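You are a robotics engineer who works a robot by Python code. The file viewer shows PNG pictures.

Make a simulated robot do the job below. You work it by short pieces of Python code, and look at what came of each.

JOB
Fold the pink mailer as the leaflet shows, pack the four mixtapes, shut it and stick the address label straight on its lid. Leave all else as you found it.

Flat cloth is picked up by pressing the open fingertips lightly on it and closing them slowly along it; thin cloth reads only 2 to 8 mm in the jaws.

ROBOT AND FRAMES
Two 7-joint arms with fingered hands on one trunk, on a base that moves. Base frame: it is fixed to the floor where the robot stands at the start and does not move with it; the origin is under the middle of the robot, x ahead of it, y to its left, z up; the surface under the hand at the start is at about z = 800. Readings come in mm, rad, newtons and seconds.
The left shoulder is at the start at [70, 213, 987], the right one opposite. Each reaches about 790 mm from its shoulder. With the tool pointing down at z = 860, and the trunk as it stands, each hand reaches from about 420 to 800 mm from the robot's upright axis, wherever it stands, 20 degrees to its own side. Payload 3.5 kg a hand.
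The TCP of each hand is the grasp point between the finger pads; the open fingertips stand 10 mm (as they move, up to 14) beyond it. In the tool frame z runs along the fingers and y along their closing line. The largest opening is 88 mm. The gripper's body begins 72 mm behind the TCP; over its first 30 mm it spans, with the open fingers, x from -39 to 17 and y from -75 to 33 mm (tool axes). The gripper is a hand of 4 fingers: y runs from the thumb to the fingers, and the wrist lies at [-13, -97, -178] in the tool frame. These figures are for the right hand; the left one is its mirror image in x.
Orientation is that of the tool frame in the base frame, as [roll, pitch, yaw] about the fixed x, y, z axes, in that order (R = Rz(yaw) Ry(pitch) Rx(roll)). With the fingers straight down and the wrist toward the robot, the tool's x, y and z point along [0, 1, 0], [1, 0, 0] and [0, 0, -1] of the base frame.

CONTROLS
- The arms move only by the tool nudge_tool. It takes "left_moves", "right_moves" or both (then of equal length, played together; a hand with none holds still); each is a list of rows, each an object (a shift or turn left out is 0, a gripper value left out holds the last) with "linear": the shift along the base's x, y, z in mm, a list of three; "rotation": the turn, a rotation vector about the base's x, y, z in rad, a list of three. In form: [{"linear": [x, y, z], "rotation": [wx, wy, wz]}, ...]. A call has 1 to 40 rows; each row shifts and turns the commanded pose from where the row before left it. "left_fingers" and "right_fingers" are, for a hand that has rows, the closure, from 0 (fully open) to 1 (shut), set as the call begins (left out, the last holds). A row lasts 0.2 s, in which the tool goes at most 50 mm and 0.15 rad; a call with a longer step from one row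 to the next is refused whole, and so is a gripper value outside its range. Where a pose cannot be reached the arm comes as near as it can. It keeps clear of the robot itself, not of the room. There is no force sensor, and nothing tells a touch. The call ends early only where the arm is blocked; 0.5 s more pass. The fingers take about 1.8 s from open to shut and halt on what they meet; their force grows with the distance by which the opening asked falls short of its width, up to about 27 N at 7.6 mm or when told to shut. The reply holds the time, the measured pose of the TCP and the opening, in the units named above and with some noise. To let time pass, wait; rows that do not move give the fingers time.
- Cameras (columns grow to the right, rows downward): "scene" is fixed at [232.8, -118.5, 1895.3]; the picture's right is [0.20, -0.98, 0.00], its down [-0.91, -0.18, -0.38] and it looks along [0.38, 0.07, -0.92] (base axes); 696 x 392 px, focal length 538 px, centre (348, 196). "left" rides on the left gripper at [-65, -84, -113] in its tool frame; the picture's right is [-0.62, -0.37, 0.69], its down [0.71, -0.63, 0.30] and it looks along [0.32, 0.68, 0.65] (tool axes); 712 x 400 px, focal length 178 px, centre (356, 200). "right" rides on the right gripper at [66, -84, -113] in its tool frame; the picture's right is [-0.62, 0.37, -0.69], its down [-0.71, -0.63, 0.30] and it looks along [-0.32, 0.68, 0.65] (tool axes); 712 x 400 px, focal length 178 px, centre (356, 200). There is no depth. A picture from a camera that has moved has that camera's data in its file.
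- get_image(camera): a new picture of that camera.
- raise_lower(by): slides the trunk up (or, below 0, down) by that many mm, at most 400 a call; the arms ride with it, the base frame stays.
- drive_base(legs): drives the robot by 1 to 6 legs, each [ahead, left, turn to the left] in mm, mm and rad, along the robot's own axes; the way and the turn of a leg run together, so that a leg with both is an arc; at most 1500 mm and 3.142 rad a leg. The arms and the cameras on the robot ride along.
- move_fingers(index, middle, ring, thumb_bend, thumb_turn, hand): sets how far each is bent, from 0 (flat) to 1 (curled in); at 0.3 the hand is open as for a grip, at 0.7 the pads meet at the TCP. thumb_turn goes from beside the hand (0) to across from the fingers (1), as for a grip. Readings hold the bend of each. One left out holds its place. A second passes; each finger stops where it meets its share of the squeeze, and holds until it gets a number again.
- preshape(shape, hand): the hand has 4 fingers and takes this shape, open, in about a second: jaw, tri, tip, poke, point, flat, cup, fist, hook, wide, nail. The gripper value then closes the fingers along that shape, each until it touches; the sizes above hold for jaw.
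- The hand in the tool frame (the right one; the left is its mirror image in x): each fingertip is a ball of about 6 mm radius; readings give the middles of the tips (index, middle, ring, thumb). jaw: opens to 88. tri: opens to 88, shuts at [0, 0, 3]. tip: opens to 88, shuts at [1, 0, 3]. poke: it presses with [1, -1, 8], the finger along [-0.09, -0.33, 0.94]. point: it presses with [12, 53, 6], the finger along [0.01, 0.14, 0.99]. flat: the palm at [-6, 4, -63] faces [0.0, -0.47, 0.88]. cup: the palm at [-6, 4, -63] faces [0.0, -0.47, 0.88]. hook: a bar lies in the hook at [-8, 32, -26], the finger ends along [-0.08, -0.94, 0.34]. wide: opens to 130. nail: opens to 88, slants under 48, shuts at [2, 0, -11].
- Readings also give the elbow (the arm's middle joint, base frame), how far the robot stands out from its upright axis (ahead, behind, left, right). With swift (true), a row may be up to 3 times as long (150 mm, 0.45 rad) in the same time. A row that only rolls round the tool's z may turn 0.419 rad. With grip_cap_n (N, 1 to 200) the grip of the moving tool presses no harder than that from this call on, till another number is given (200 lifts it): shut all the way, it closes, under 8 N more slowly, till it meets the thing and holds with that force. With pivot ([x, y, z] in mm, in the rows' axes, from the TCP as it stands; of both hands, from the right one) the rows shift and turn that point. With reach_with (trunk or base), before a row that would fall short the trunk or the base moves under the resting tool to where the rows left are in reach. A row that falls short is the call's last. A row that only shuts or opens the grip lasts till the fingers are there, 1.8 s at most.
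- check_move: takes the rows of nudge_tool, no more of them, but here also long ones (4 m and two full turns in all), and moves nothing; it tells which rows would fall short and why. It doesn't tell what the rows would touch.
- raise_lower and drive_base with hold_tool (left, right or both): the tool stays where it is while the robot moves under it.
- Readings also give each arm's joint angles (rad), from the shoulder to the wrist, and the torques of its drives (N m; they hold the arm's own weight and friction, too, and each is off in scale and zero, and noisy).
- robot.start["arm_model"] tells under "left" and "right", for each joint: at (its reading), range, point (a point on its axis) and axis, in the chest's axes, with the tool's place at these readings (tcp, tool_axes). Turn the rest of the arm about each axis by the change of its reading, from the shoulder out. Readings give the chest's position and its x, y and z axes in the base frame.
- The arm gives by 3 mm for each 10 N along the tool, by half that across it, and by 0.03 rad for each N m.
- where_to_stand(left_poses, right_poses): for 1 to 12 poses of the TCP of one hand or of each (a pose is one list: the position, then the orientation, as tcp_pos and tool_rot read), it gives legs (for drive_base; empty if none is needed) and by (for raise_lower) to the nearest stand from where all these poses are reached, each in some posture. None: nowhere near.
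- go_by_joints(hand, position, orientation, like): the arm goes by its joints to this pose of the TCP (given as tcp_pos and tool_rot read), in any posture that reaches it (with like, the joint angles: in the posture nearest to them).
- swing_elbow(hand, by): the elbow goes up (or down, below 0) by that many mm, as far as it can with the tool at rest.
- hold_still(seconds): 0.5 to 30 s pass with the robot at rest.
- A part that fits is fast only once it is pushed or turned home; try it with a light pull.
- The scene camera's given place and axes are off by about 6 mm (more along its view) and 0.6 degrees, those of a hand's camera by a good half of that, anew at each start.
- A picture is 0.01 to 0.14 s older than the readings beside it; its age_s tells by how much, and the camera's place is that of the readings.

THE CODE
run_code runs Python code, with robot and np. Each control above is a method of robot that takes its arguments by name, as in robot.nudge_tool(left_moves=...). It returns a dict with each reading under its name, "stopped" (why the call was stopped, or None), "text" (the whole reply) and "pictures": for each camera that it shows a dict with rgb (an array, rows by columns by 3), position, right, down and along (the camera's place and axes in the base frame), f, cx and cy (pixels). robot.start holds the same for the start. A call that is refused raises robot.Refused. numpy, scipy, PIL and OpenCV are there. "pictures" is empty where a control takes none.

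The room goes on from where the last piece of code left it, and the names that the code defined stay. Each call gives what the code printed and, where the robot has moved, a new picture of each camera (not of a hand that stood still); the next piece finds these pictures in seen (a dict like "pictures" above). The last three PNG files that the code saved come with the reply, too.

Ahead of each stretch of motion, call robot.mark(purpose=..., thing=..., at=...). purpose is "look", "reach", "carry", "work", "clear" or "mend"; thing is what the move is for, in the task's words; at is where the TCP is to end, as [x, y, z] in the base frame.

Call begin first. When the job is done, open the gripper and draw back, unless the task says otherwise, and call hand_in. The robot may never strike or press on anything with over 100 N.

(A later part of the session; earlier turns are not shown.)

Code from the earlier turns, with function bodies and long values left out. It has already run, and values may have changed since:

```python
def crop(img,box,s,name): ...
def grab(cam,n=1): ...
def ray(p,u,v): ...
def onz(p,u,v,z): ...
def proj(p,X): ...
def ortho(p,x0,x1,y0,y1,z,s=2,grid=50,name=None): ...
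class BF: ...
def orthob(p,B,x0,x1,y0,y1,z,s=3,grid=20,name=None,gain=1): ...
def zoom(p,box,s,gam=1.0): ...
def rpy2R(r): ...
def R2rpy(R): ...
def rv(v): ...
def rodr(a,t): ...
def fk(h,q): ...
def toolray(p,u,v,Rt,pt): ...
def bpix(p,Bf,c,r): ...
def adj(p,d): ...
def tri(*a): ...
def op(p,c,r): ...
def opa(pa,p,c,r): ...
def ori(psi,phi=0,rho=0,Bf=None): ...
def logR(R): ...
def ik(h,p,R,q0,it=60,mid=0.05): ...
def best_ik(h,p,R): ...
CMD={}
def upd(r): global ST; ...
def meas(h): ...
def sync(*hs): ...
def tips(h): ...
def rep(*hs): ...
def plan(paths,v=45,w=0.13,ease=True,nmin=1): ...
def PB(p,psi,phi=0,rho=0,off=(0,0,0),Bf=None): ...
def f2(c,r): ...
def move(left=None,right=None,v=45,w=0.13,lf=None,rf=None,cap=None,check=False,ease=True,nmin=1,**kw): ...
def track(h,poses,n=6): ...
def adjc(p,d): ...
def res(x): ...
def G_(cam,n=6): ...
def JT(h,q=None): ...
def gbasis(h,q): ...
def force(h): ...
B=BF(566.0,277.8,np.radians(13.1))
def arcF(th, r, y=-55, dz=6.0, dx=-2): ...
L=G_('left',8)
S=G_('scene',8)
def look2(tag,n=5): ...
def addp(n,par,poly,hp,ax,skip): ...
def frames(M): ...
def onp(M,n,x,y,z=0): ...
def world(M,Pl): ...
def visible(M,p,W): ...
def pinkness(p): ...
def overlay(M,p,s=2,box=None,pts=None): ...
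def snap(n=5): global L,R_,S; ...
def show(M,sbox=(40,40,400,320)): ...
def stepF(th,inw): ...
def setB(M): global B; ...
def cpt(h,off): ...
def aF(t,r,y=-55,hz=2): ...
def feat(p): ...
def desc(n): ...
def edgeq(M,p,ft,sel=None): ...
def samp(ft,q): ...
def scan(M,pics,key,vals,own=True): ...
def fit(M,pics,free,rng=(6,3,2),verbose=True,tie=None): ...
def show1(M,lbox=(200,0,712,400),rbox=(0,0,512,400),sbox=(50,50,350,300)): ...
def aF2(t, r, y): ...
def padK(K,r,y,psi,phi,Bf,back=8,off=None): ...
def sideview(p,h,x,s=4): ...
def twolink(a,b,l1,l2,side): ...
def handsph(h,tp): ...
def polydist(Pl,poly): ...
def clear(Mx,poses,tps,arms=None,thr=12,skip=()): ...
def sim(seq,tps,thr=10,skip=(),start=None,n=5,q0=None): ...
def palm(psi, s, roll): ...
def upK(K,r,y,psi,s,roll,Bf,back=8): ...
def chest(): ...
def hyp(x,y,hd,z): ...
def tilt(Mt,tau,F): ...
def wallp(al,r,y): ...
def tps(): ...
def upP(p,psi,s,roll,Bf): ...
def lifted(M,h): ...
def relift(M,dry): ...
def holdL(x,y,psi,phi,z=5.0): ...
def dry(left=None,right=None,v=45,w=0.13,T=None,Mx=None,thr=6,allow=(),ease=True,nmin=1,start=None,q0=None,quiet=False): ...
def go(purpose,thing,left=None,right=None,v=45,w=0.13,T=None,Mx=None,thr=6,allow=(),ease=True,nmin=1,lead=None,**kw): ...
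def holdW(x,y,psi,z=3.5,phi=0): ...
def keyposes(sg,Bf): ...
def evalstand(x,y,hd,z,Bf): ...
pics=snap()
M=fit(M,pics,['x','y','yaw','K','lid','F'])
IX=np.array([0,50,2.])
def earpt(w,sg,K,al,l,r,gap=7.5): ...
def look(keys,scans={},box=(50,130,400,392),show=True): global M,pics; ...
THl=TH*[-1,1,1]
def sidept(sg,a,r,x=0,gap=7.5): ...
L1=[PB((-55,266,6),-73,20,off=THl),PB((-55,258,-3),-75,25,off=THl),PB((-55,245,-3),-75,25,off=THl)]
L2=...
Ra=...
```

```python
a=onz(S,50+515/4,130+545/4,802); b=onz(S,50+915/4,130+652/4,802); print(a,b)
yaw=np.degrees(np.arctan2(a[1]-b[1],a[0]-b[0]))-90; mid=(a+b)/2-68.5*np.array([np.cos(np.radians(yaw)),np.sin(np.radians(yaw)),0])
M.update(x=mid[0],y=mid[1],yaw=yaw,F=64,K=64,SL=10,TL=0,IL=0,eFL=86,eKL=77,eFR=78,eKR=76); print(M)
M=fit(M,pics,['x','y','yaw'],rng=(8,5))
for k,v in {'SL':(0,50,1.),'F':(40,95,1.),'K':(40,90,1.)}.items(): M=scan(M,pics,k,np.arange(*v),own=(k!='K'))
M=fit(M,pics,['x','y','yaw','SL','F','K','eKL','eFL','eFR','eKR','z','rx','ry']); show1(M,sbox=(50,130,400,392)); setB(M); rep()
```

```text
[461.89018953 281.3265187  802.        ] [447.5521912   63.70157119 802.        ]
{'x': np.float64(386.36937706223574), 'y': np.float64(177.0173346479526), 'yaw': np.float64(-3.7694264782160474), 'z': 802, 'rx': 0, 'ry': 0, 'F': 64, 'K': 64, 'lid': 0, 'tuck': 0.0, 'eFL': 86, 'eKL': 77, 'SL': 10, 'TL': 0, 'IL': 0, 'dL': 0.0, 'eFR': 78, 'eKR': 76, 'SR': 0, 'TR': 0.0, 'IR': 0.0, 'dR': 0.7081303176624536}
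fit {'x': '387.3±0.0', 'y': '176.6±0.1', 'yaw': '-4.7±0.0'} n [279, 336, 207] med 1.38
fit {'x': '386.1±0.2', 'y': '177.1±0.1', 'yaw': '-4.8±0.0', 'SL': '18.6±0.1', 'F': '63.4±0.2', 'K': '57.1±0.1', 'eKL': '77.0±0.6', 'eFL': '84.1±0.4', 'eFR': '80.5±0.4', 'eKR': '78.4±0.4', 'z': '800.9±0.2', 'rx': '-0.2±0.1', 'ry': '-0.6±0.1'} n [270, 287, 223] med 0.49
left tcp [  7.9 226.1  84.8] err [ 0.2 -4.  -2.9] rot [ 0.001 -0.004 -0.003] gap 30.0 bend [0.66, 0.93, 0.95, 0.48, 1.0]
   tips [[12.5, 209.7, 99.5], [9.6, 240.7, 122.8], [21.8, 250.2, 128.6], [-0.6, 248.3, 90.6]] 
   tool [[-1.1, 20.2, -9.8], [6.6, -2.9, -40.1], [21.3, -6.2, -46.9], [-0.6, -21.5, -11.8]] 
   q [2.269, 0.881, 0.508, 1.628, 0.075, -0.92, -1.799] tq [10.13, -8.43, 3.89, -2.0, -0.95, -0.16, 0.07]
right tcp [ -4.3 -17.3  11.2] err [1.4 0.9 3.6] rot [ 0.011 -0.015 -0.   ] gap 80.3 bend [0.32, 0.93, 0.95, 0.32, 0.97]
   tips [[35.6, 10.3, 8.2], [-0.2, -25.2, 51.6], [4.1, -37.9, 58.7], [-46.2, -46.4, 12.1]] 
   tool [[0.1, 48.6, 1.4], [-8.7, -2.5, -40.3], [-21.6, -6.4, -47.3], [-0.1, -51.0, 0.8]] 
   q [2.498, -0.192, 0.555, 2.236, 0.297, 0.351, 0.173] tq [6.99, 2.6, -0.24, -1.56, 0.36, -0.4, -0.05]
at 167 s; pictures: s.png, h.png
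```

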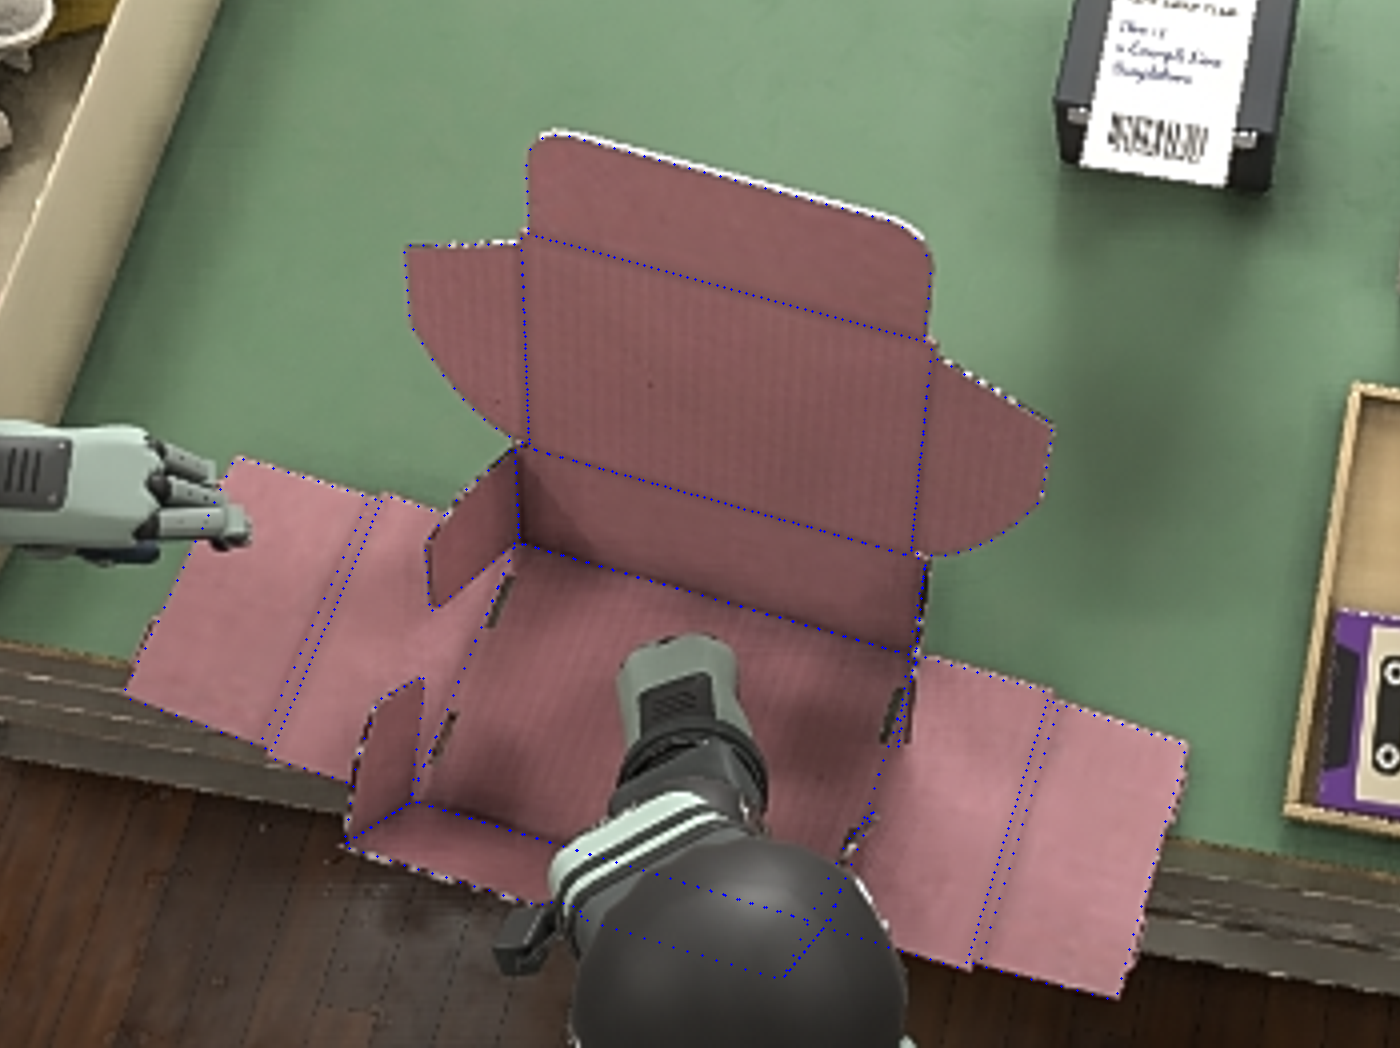

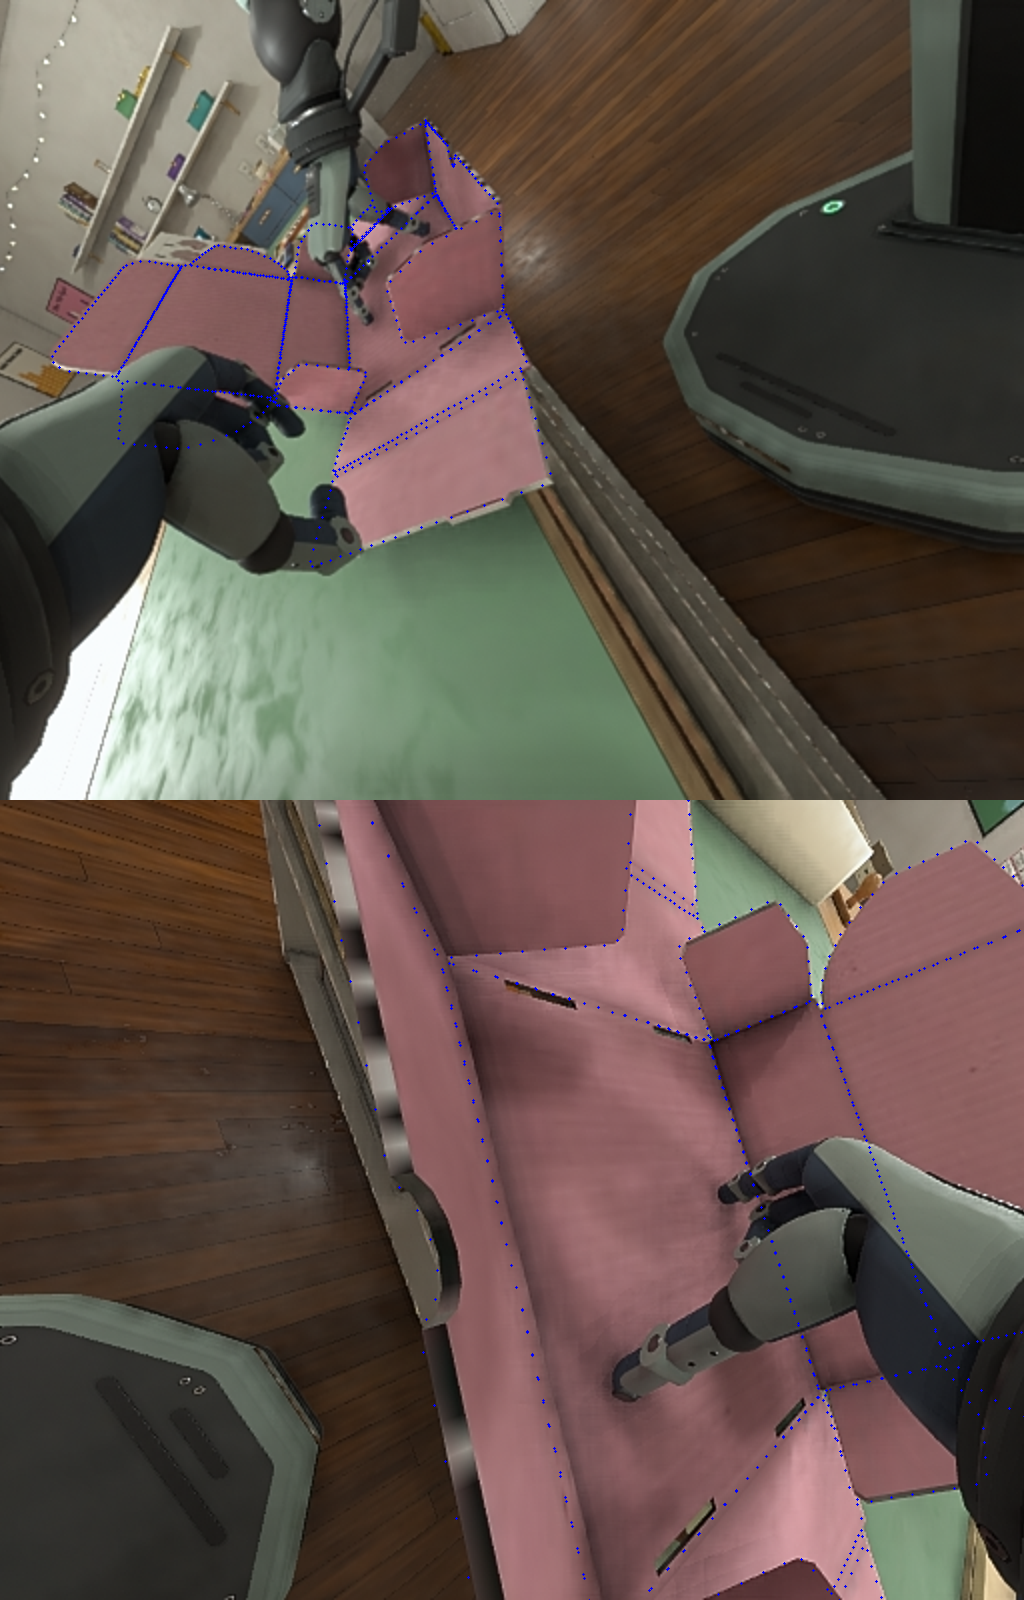

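```python
M.update(z=802,rx=0,ry=0)
w0=B.w((35,8,14)); w1=B.w((64,-22,14)); w2=w1+np.array([104,6,0])
Rr=ori(28,0,0,BF(0,0,0))
Rp=[(w-Rr@IX,Rr) for w in (w0,w1,w2)]
go('mend','pink mailer',None,Rp,v=[12,25,22],Mx=lambda t:{**M,'x':M['x']+max(0,t-0.35)/0.65*104})
pics=snap(); M.update(x=M['x']+102,y=M['y']+6)
def gscan(M,pics,dx,dy,dyaw):
    FT=[feat(p) for p in pics]; best=None
    for a in dyaw:
      for x in dx:
        for y in dy:
            Mv={**M,'x':M['x']+x,'y':M['y']+y,'yaw':M['yaw']+a}; t=0
            for p,ft in zip(pics,FT):
                vis,u,nn=edgeq(Mv,p,ft); A_=samp(ft,u[vis]-2.5*nn[vis]); B_=samp(ft,u[vis]+2.5*nn[vis]); t+=(np.minimum(np.linalg.norm(A_-B_,axis=1),0.8)*(A_[:,0]>0.25)).sum()
            if best is None or t>best[0]: best=(t,Mv)
    return best[1]
M=gscan(M,pics[:1],np.arange(-12,13,6),np.arange(-18,19,6),np.arange(-3,19,3)); M=fit(M,pics,['x','y','yaw'],rng=(8,5))
M=fit(M,pics,['x','y','yaw','SL','F','K']); setB(M); show1(M,sbox=(50,110,400,372)); rep()
```

```text
8 rows; margins {'right': (0.25, 2)} end q {'r': [2.2, 0.3, 0.7, 1.8, 0.5, 0.2, -0.4]} 
  BAD {} 
  near {'r.idx/K': (1, 7)}
8 rows; every row is in reach
fit {'x': '487.9±0.1', 'y': '170.9±0.1', 'yaw': '4.5±0.0'} n [372, 445, 167] med 1.25
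fit {'x': '487.2±0.2', 'y': '171.0±0.2', 'yaw': '4.5±0.0', 'SL': '16.0±0.2', 'F': '61.5±0.3', 'K': '54.4±0.1'} n [285, 332, 110] med 0.57
left tcp [-55.2 236.   83.8] err [ 0.1 -3.8 -3.9] rot [-0.    -0.003 -0.003] gap 30.0 bend [0.66, 0.93, 0.95, 0.48, 1.0]
   tips [[-53.4, 219.1, 98.5], [-51.1, 250.1, 121.8], [-37.6, 257.6, 127.5], [-60.0, 259.3, 89.6]] 
   tool [[-1.1, 20.2, -9.8], [6.6, -2.9, -40.1], [21.3, -6.2, -46.9], [-0.6, -21.5, -11.8]] 
   q [2.274, 0.883, 0.504, 1.634, 0.079, -0.918, -1.801] tq [10.88, -7.14, 3.69, -1.6, -0.81, -0.04, 0.05]
right tcp [ 20.  -40.5  14.4] err [ 2.4 -0.3 -1.6] rot [-0.005  0.001 -0.001] gap 88.0 bend [0.3, 0.93, 0.95, 0.33, 0.97]
   tips [[65.7, -20.7, 11.8], [21.2, -49.3, 54.7], [22.7, -62.7, 61.8], [-26.8, -60.9, 13.7]] 
   tool [[0.1, 49.8, 2.5], [-8.7, -2.5, -40.3], [-21.6, -6.4, -47.3], [-0.1, -51.0, 0.8]] 
   q [2.33, -0.005, 0.367, 1.871, 0.185, 0.166, -0.164] tq [12.94, 1.48, 1.38, -4.0, -0.16, 0.45, -0.04]
at 170 s; pictures: scene, right, s.png, h.png
```

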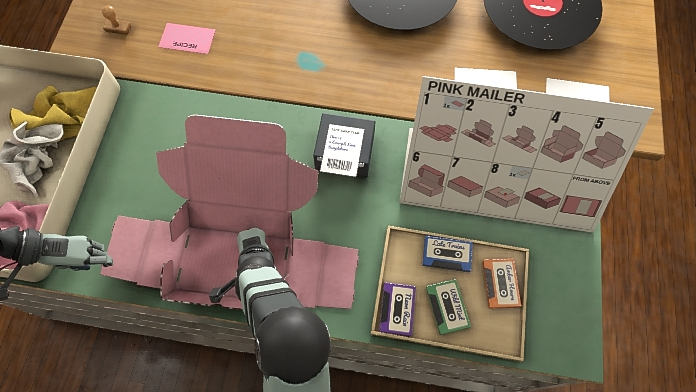

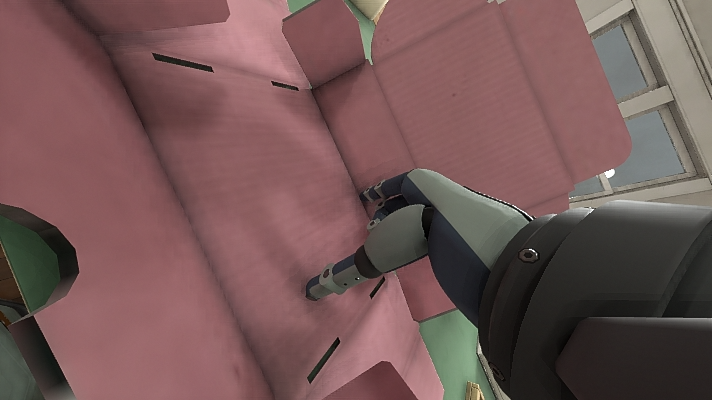

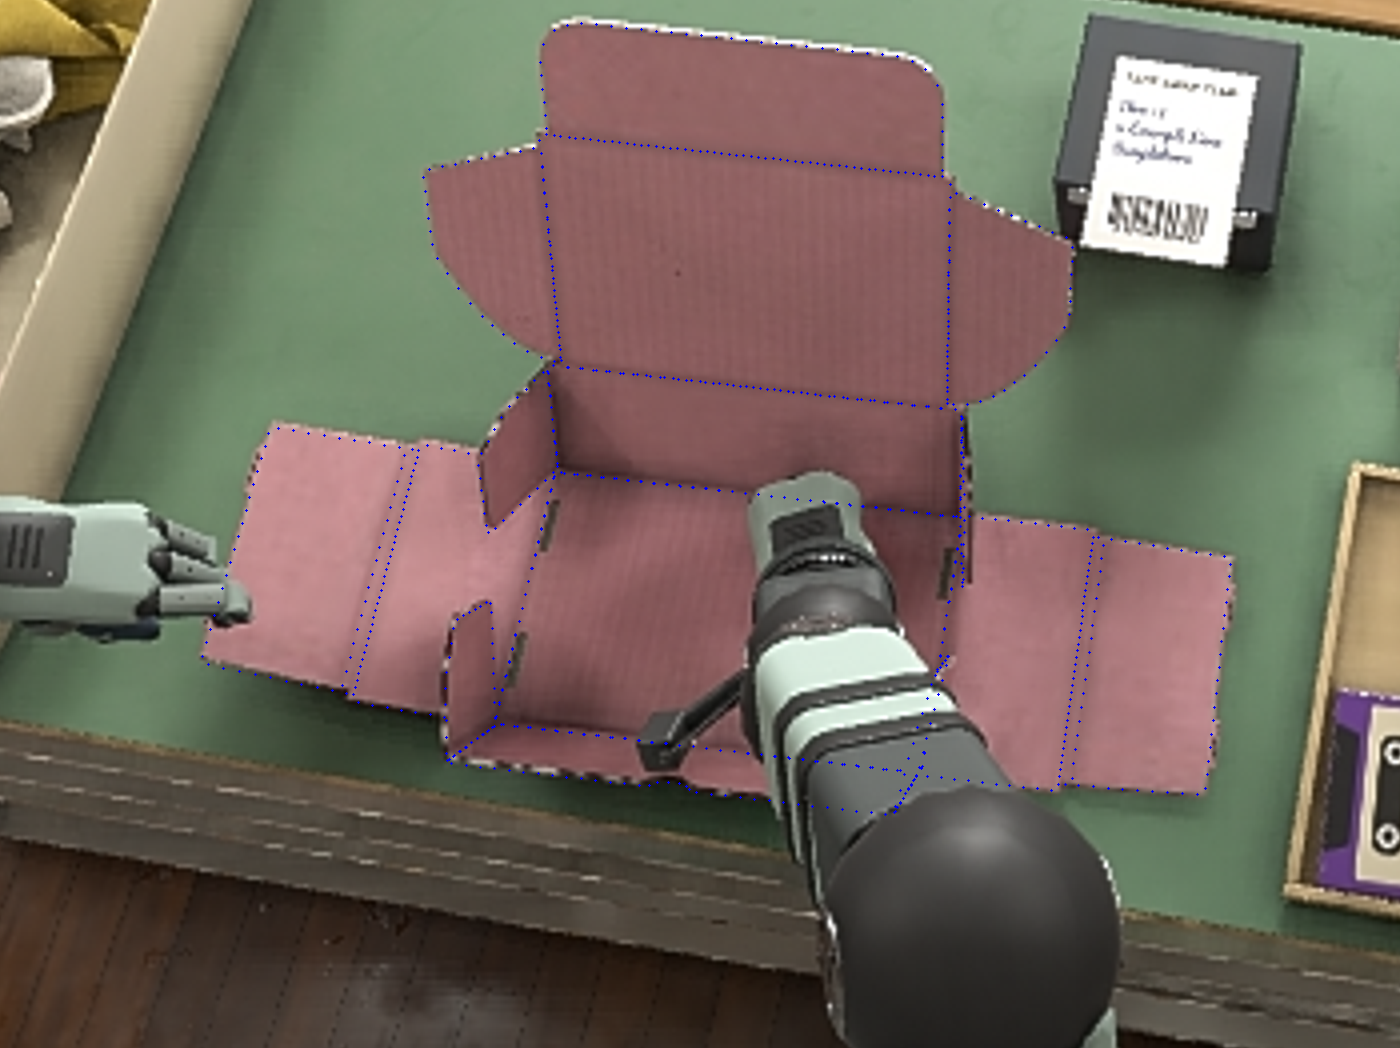

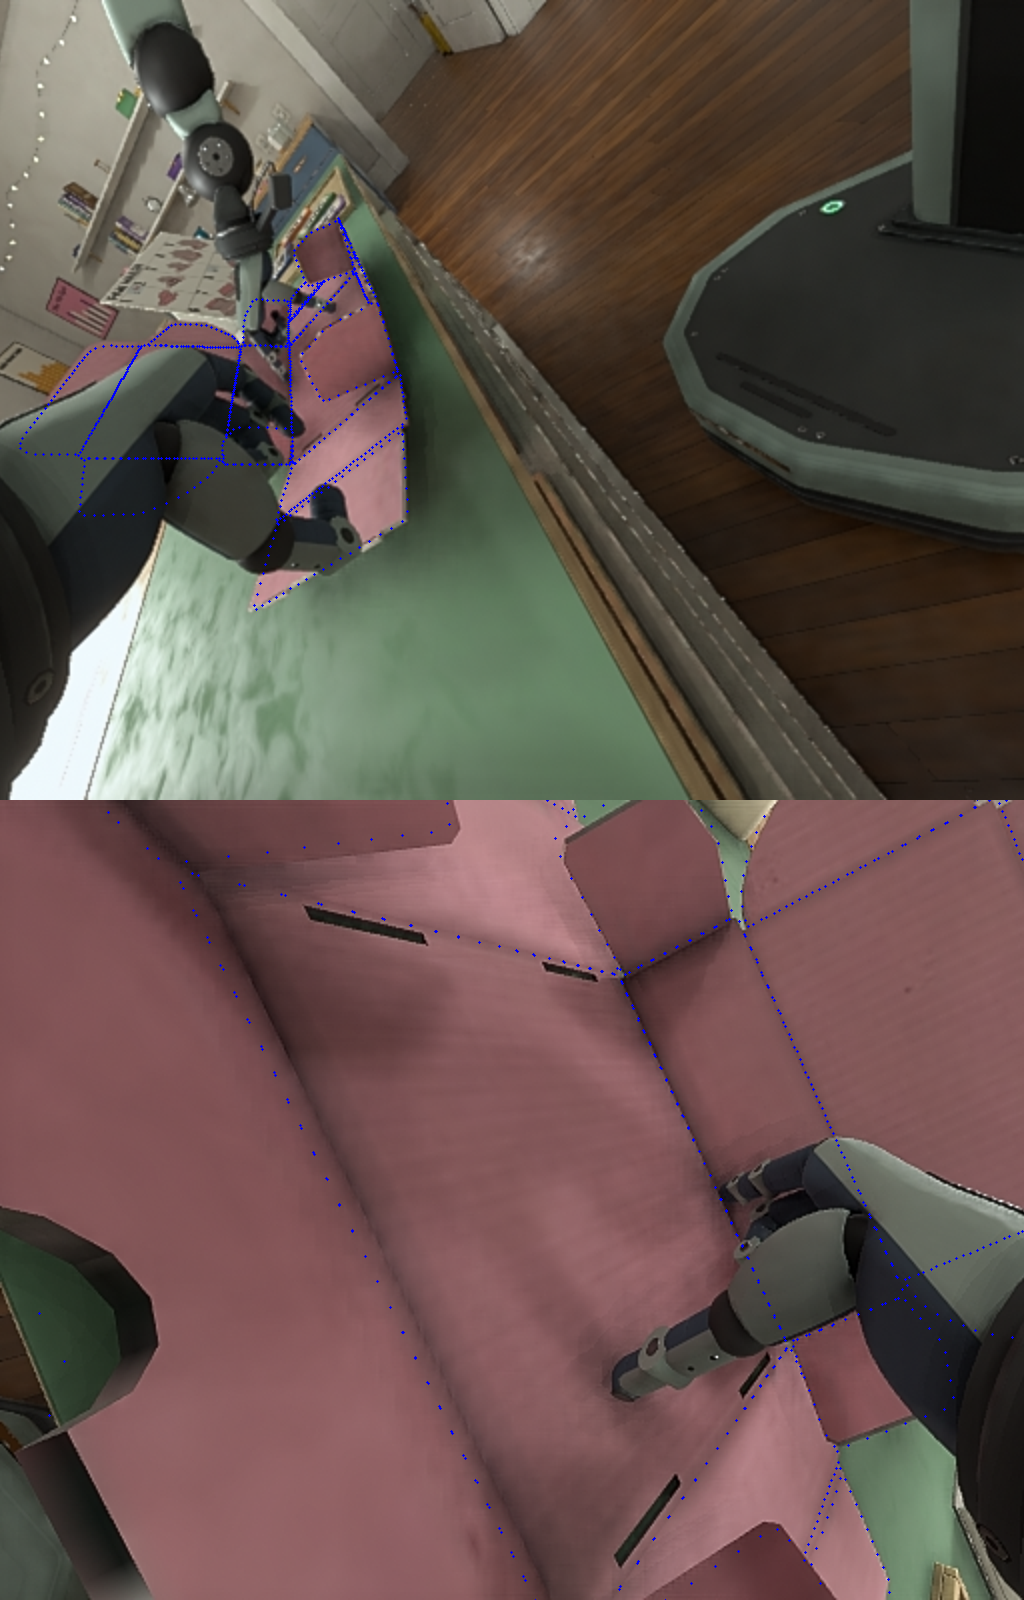

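```python
Ra=[PB((55,-24,45),24,-1,off=IX),PB((15,-30,95),22,-3,off=IX),PB((-43,-35,88),20,-3,off=IX),PB((-43,-35,30),20,-3,off=IX),PB((-43,-35,3),20,-3,off=IX)]
La=[PB((-50,264,90),-82,15,off=THl),PB((-30,270,78),-83,16,off=THl),PB((-12,272,58),-84,17,off=THl),PB((-6,270,36),-85,18,off=THl),PB((-5,266,28),-85,18,off=THl)]
go('reach','pink mailer, front wall',La,Ra,v=[35,45,45,30,18])
look(['x','y','yaw','SL','F','K'],{'F':(50,95,1.)},box=(50,110,400,372)); rep(); print(force('right'))
```

```text
9 rows; margins {'left': (0.72, 1), 'right': (0.24, 6)} end q {'l': [1.9, 0.7, 0.6, 1.2, -0.2, -1.1, -1.7], 'r': [2.2, 0.3, 0.8, 2.2, 0.7, 0.4, -0.0]} 
  BAD {} 
  near {'r.idx/base': (-6, 9), 'l.idx/IL': (-2, 9), 'r.mid/F': (-1, 9), 'r.thumb/F': (3, 9), 'l.cam/basket': (9, 8)}
9 rows; every row is in reach
fit {'x': '486.2±0.1', 'y': '170.6±0.1', 'yaw': '4.6±0.0', 'SL': '15.7±0.2', 'F': '60.0±0.2', 'K': '54.4±0.0'} n [287, 264, 320] med 0.51
left tcp [ -0.3 241.2  20.6] err [-0.2 -0.9 -3.7] rot [-0.002 -0.002  0.002] gap 30.0 bend [0.66, 0.93, 0.95, 0.48, 1.0]
   tips [[-0.0, 225.1, 36.2], [4.8, 257.0, 57.8], [19.0, 263.5, 63.3], [-3.0, 265.2, 25.1]] 
   tool [[-1.1, 20.2, -9.8], [6.6, -2.9, -40.1], [21.3, -6.2, -46.9], [-0.6, -21.5, -11.8]] 
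   q [1.857, 0.73, 0.67, 1.197, -0.113, -1.114, -1.813] tq [12.57, -4.28, 3.41, -2.12, -0.82, -0.16, 0.07]
right tcp [-86.1 -51.   10.1] err [2.8 0.5 2.5] rot [ 0.003 -0.017  0.   ] gap 81.8 bend [0.3, 0.93, 0.95, 0.3, 0.97]
   tips [[-37.9, -34.0, 7.5], [-84.2, -59.5, 50.5], [-83.2, -72.8, 57.7], [-134.0, -68.5, 11.1]] 
   tool [[-0.4, 51.2, 0.8], [-8.7, -2.5, -40.3], [-21.6, -6.4, -47.3], [-0.1, -51.0, 0.8]] 
   q [2.48, -0.075, 0.445, 2.267, 0.284, 0.375, 0.106] tq [7.05, 0.93, 0.59, -0.85, 0.09, -0.55, -0.01]
(array([0.8, 0.6, 8. ]), array([-2.99, -1.16, -0.28,  1.35,  0.07, -1.08, -0.05]))
at 173 s; pictures: scene, right, left, s.png, h.png
```

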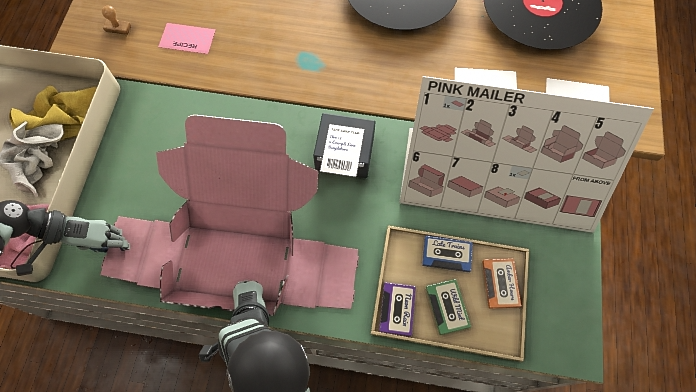

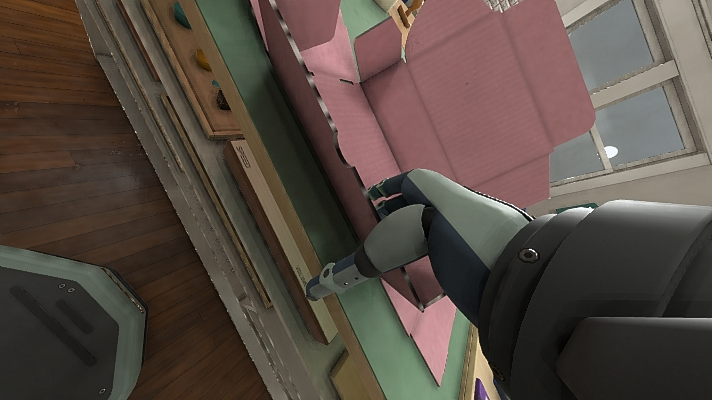

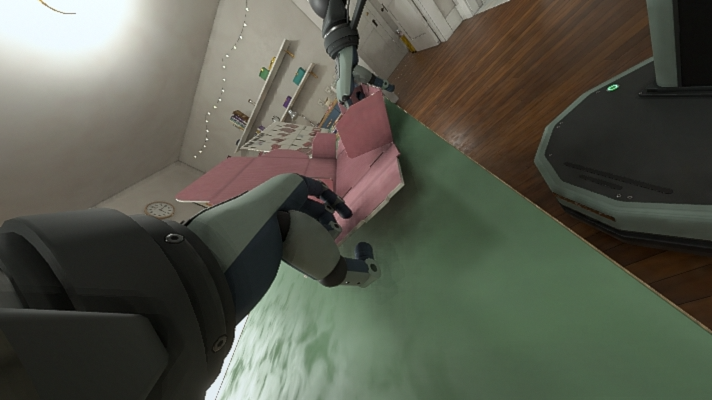

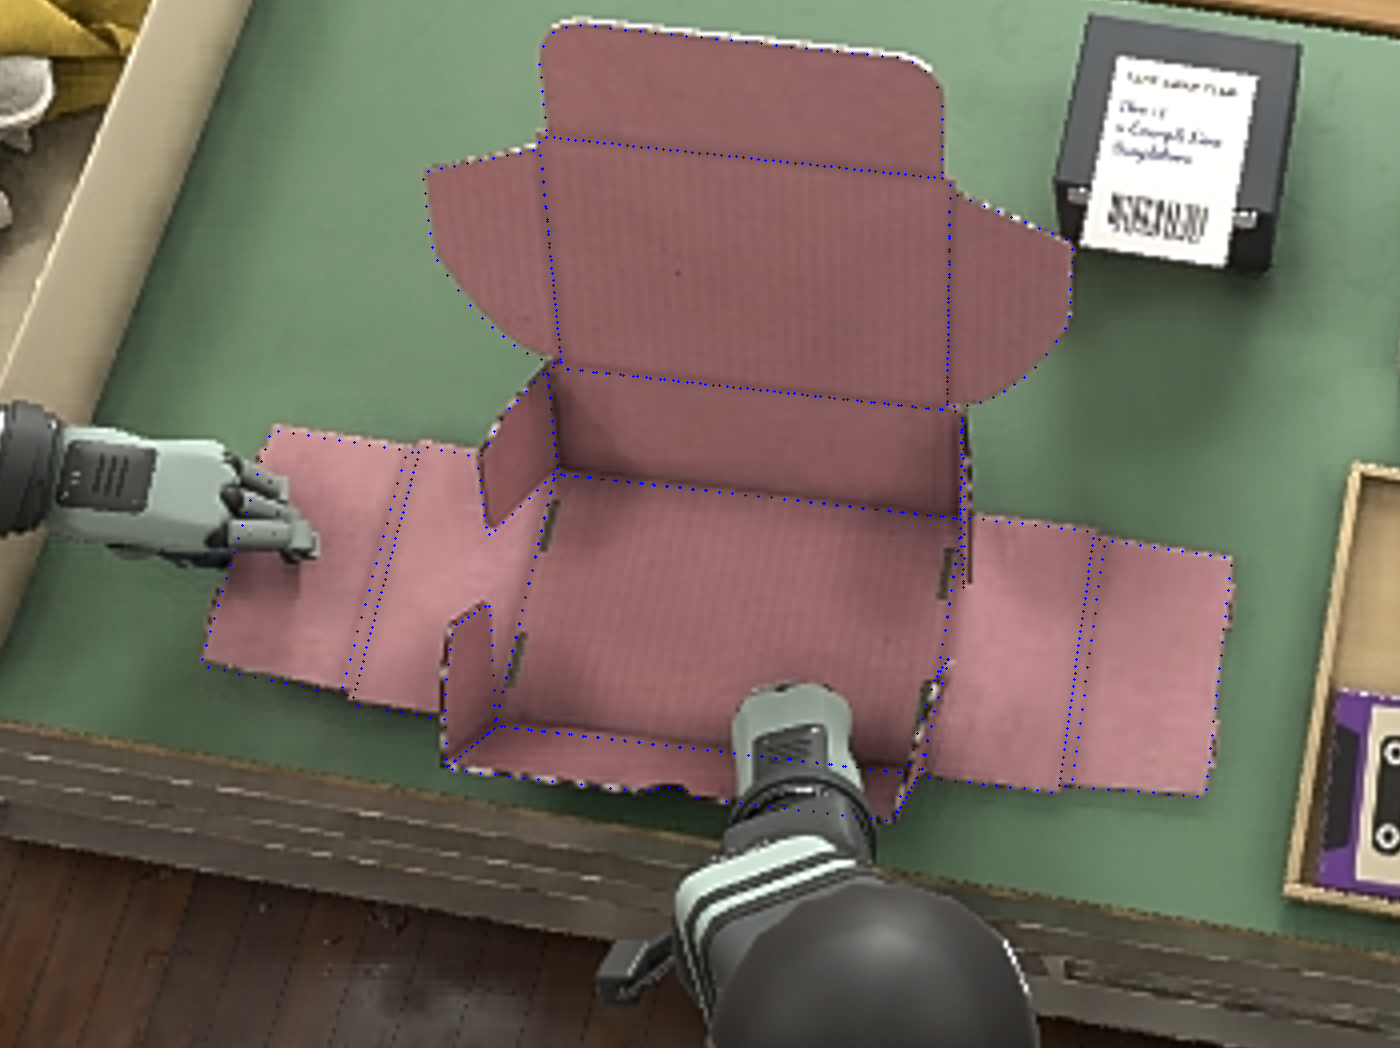

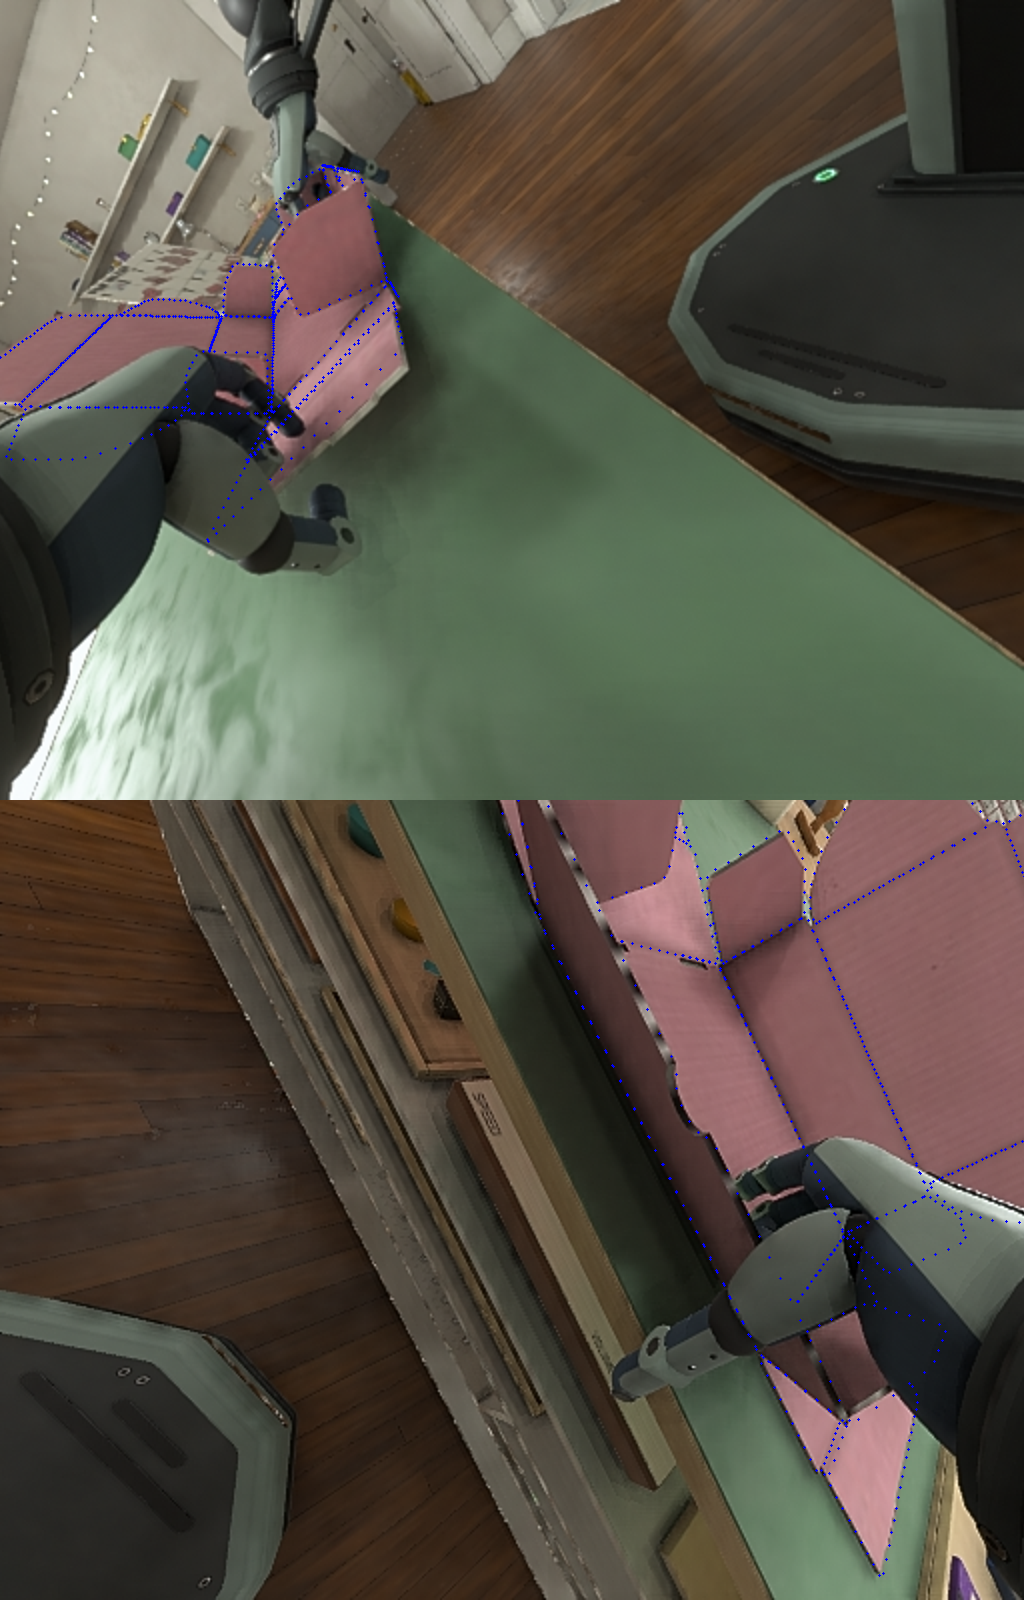

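```python
Ra=[PB((-30,-35,3),20,-4,off=IX),PB((-16,-35,1.5),20,-5,off=IX),PB((-16,-35,1.0),20,-5,off=IX)]
La=[PB(sidept(-1,15,134,-5)+[0,0,2],-85,20,off=THl),PB(sidept(-1,28,133,-6)+[0,0,3],-86,18,off=THl),PB(sidept(-1,45,132,-8)+[0,2,3],-87,15,off=THl)]
go('work','pink mailer, left side wall',La,Ra,v=[12,16,22],Mx=lambda t:{**M,'SL':16+29*max(0,t-.3)/.7,'F':60+28*min(1,t*1.6)},lead='left')
M['SL']=43; M['F']=85
look(['x','y','yaw','SL','F','K','eFL'],{'F':(50,96,1.)},box=(50,110,400,372)); rep(); print(force('right'))
```

```text
7 rows; margins {'left': (0.89, 7), 'right': (0.27, 1)} end q {'l': [2.1, 0.6, 0.6, 1.4, -0.1, -1.0, -1.7], 'r': [2.3, 0.2, 0.7, 2.1, 0.6, 0.3, -0.1]} 
  BAD {} 
  near {'r.idx/base': (-6, 5), 'l.thumb/IL': (-4, 6), 'r.mid/F': (-1, 1), 'r.thumb/F': (0, 5), 'l.idx/IL': (1, 1), 'r.rng/F': (2, 1)}
7 rows; every row is in reach
fit {'x': '497.4±0.1', 'y': '172.9±0.2', 'yaw': '5.8±0.1', 'SL': '41.3±0.1', 'F': '70.4±0.2', 'K': '54.8±0.0', 'eFL': '84.0±0.7'} n [198, 207, 255] med 0.45
left tcp [-12.5 185.1  84.3] err [ 0.1 -0.6 -2.7] rot [ 0.    -0.003  0.002] gap 30.8 bend [0.66, 0.93, 0.95, 0.46, 1.0]
   tips [[-13.1, 168.1, 99.0], [-6.5, 198.5, 122.3], [8.0, 203.9, 128.1], [-15.0, 210.6, 90.5]] 
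   tool [[-1.1, 20.2, -9.8], [6.6, -2.9, -40.1], [21.3, -6.2, -46.9], [-1.6, -23.1, -12.6]] 
   q [2.072, 0.661, 0.648, 1.382, -0.035, -1.025, -1.716] tq [12.74, -3.97, 3.95, -2.19, -1.0, -0.06, 0.04]
right tcp [-71.4 -48.5  14.2] err [3.7 3.3 6.8] rot [ 0.014 -0.032  0.011] gap 73.9 bend [0.39, 0.93, 0.95, 0.35, 0.98]
   tips [[-34.3, -34.0, 8.3], [-70.1, -57.3, 52.9], [-67.9, -70.3, 61.7], [-118.7, -65.4, 15.6]] 
   tool [[1.3, 40.1, 3.8], [-8.6, -3.7, -38.6], [-21.6, -6.4, -47.3], [-0.2, -50.2, 1.2]] 
   q [2.454, -0.042, 0.415, 2.154, 0.244, 0.272, 0.021] tq [4.1, 0.38, -2.09, -0.06, 1.27, -1.35, -0.16]
(array([-1.4,  3.9, 17.7]), array([-6.65, -1.43, -3.12,  2.52,  1.34, -1.86, -0.2 ]))
at 175 s; pictures: scene, right, left, s.png, h.png
```

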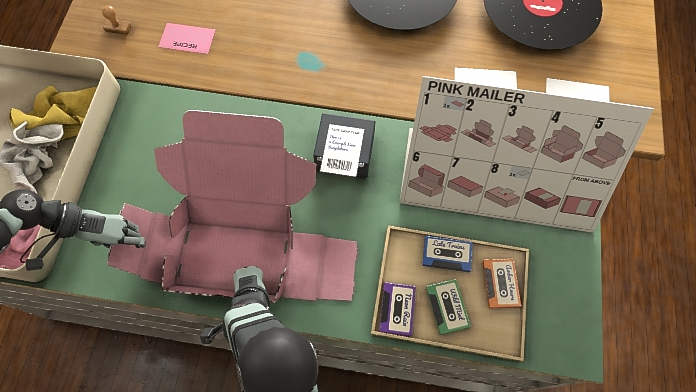

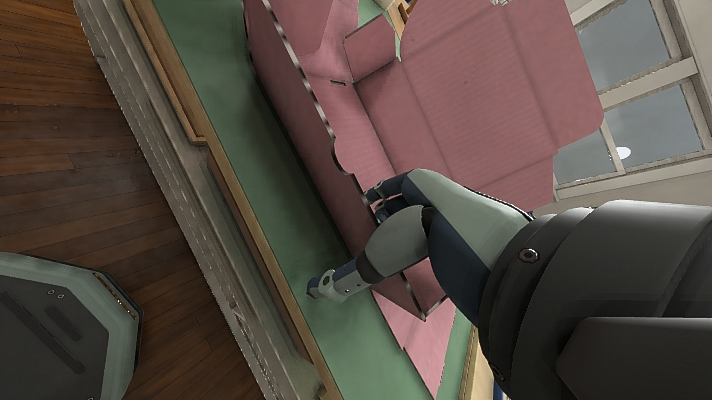

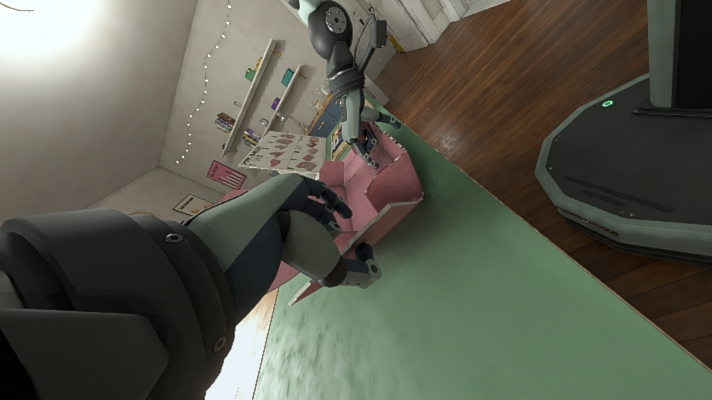

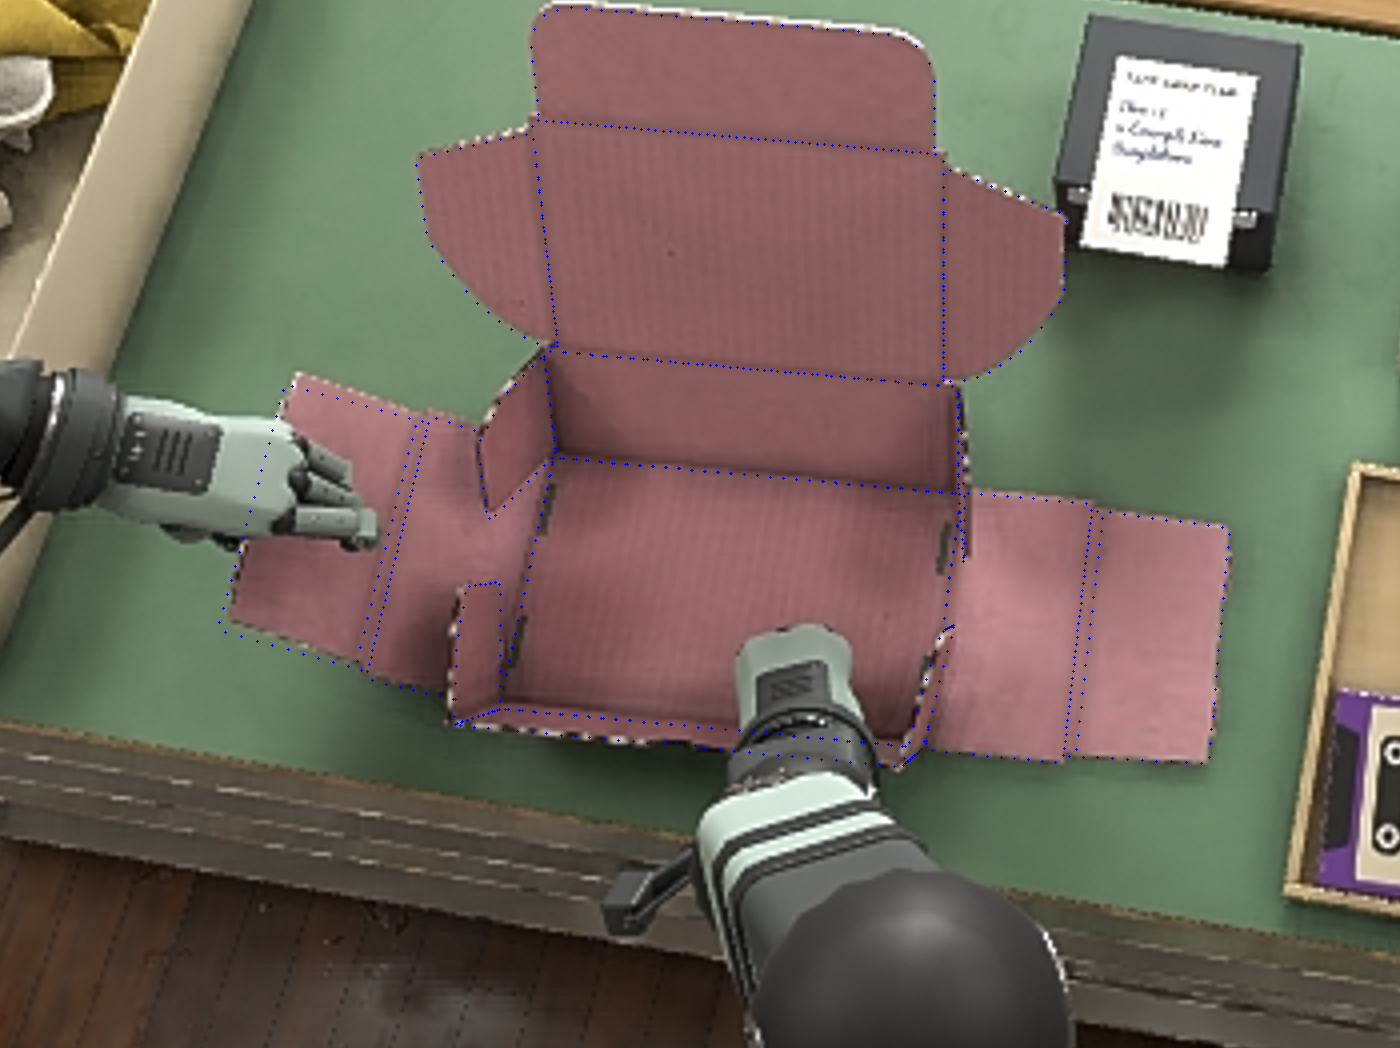

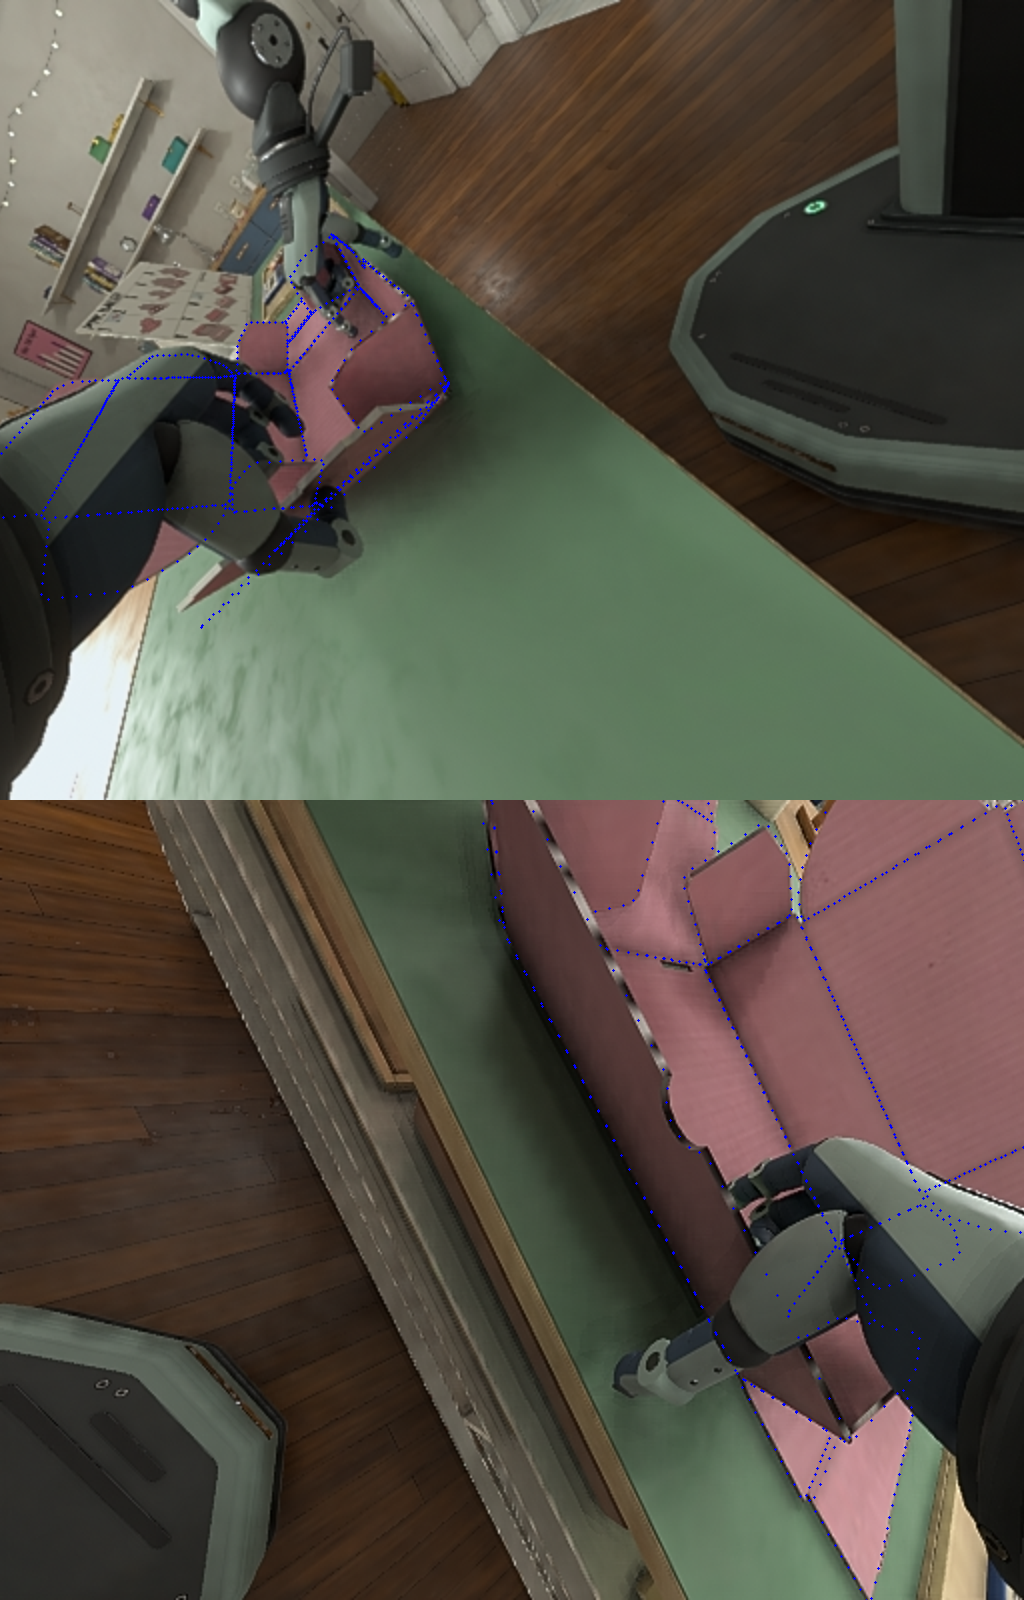

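```python
La=[PB(sidept(-1,a,r,-15)+[0,0,3],-89,phi,off=THl) for a,r,phi in ((60,131,14),(75,130,13),(91,129,12))]
Ra=[CMD['right']]*3
go('work','pink mailer, left side wall',La,Ra,v=20,Mx=lambda t:{**M,'SL':45+45*t,'eKL':90,'eFL':90},lead='left',rf=0.4,cap=8)
M.update(SL=86,F=82,eKL=88,eFL=88,TL=3,IL=3)
look(['x','y','yaw','SL','TL','F','K','eFL','eKL'],{'F':(50,96,1.),'SL':(60,100,1.)},box=(50,110,400,372)); rep(); print(force('right'))
```

```text
6 rows; margins {'left': (0.83, 5), 'right': (0.38, 1)} end q {'l': [2.1, 0.5, 0.7, 1.4, -0.0, -0.9, -1.5], 'r': [2.3, 0.2, 0.7, 2.1, 0.6, 0.3, -0.1]} 
  BAD {} 
  near {'l.thumb/IL': (-8, 5), 'r.idx/base': (-6, 1), 'r.thumb/F': (-5, 1)}
6 rows; every row is in reach
fit {'x': '499.5±0.1', 'y': '174.4±0.1', 'yaw': '5.4±0.0', 'SL': '93.0±0.3', 'TL': '-0.1±0.6', 'F': '75.1±0.2', 'K': '54.6±0.0', 'eFL': '92.1±0.6', 'eKL': '92.6±0.2'} n [310, 225, 275] med 0.52
left tcp [-17.3  89.  123.6] err [-1.2 -1.2 -3.2] rot [-0.001  0.003 -0.001] gap 30.3 bend [0.66, 0.93, 0.95, 0.47, 1.0]
   tips [[-17.9, 71.3, 137.4], [-10.9, 100.4, 162.2], [3.7, 105.4, 168.1], [-19.3, 113.0, 131.3]] 
   tool [[-1.1, 20.2, -9.8], [6.6, -2.9, -40.1], [21.3, -6.2, -46.9], [-1.4, -21.9, -12.6]] 
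   q [2.128, 0.51, 0.789, 1.457, 0.075, -0.899, -1.585] tq [12.81, -2.28, 3.73, -2.22, -1.05, 0.11, 0.03]
right tcp [-71.5 -53.1   9.5] err [5.4 0.7 2.1] rot [ 0.008 -0.021  0.003] gap 68.1 bend [0.48, 0.98, 1.0, 0.41, 0.99]
   tips [[-40.9, -42.6, 8.6], [-67.9, -60.6, 55.8], [-65.9, -73.4, 61.3], [-103.2, -64.4, 8.2]] 
   tool [[-0.3, 32.3, -1.2], [-8.3, -2.1, -46.3], [-21.1, -4.8, -51.6], [-0.2, -33.5, 3.5]] 
   q [2.449, -0.049, 0.414, 2.145, 0.253, 0.255, 0.03] tq [5.88, 0.4, 0.27, 0.22, 0.12, -1.01, -0.12]
(array([ 2. ,  1. , 11.4]), array([-4.92, -1.45, -0.73,  2.79,  0.17, -1.51, -0.16]))
at 179 s; pictures: scene, right, left, s.png, h.png
```

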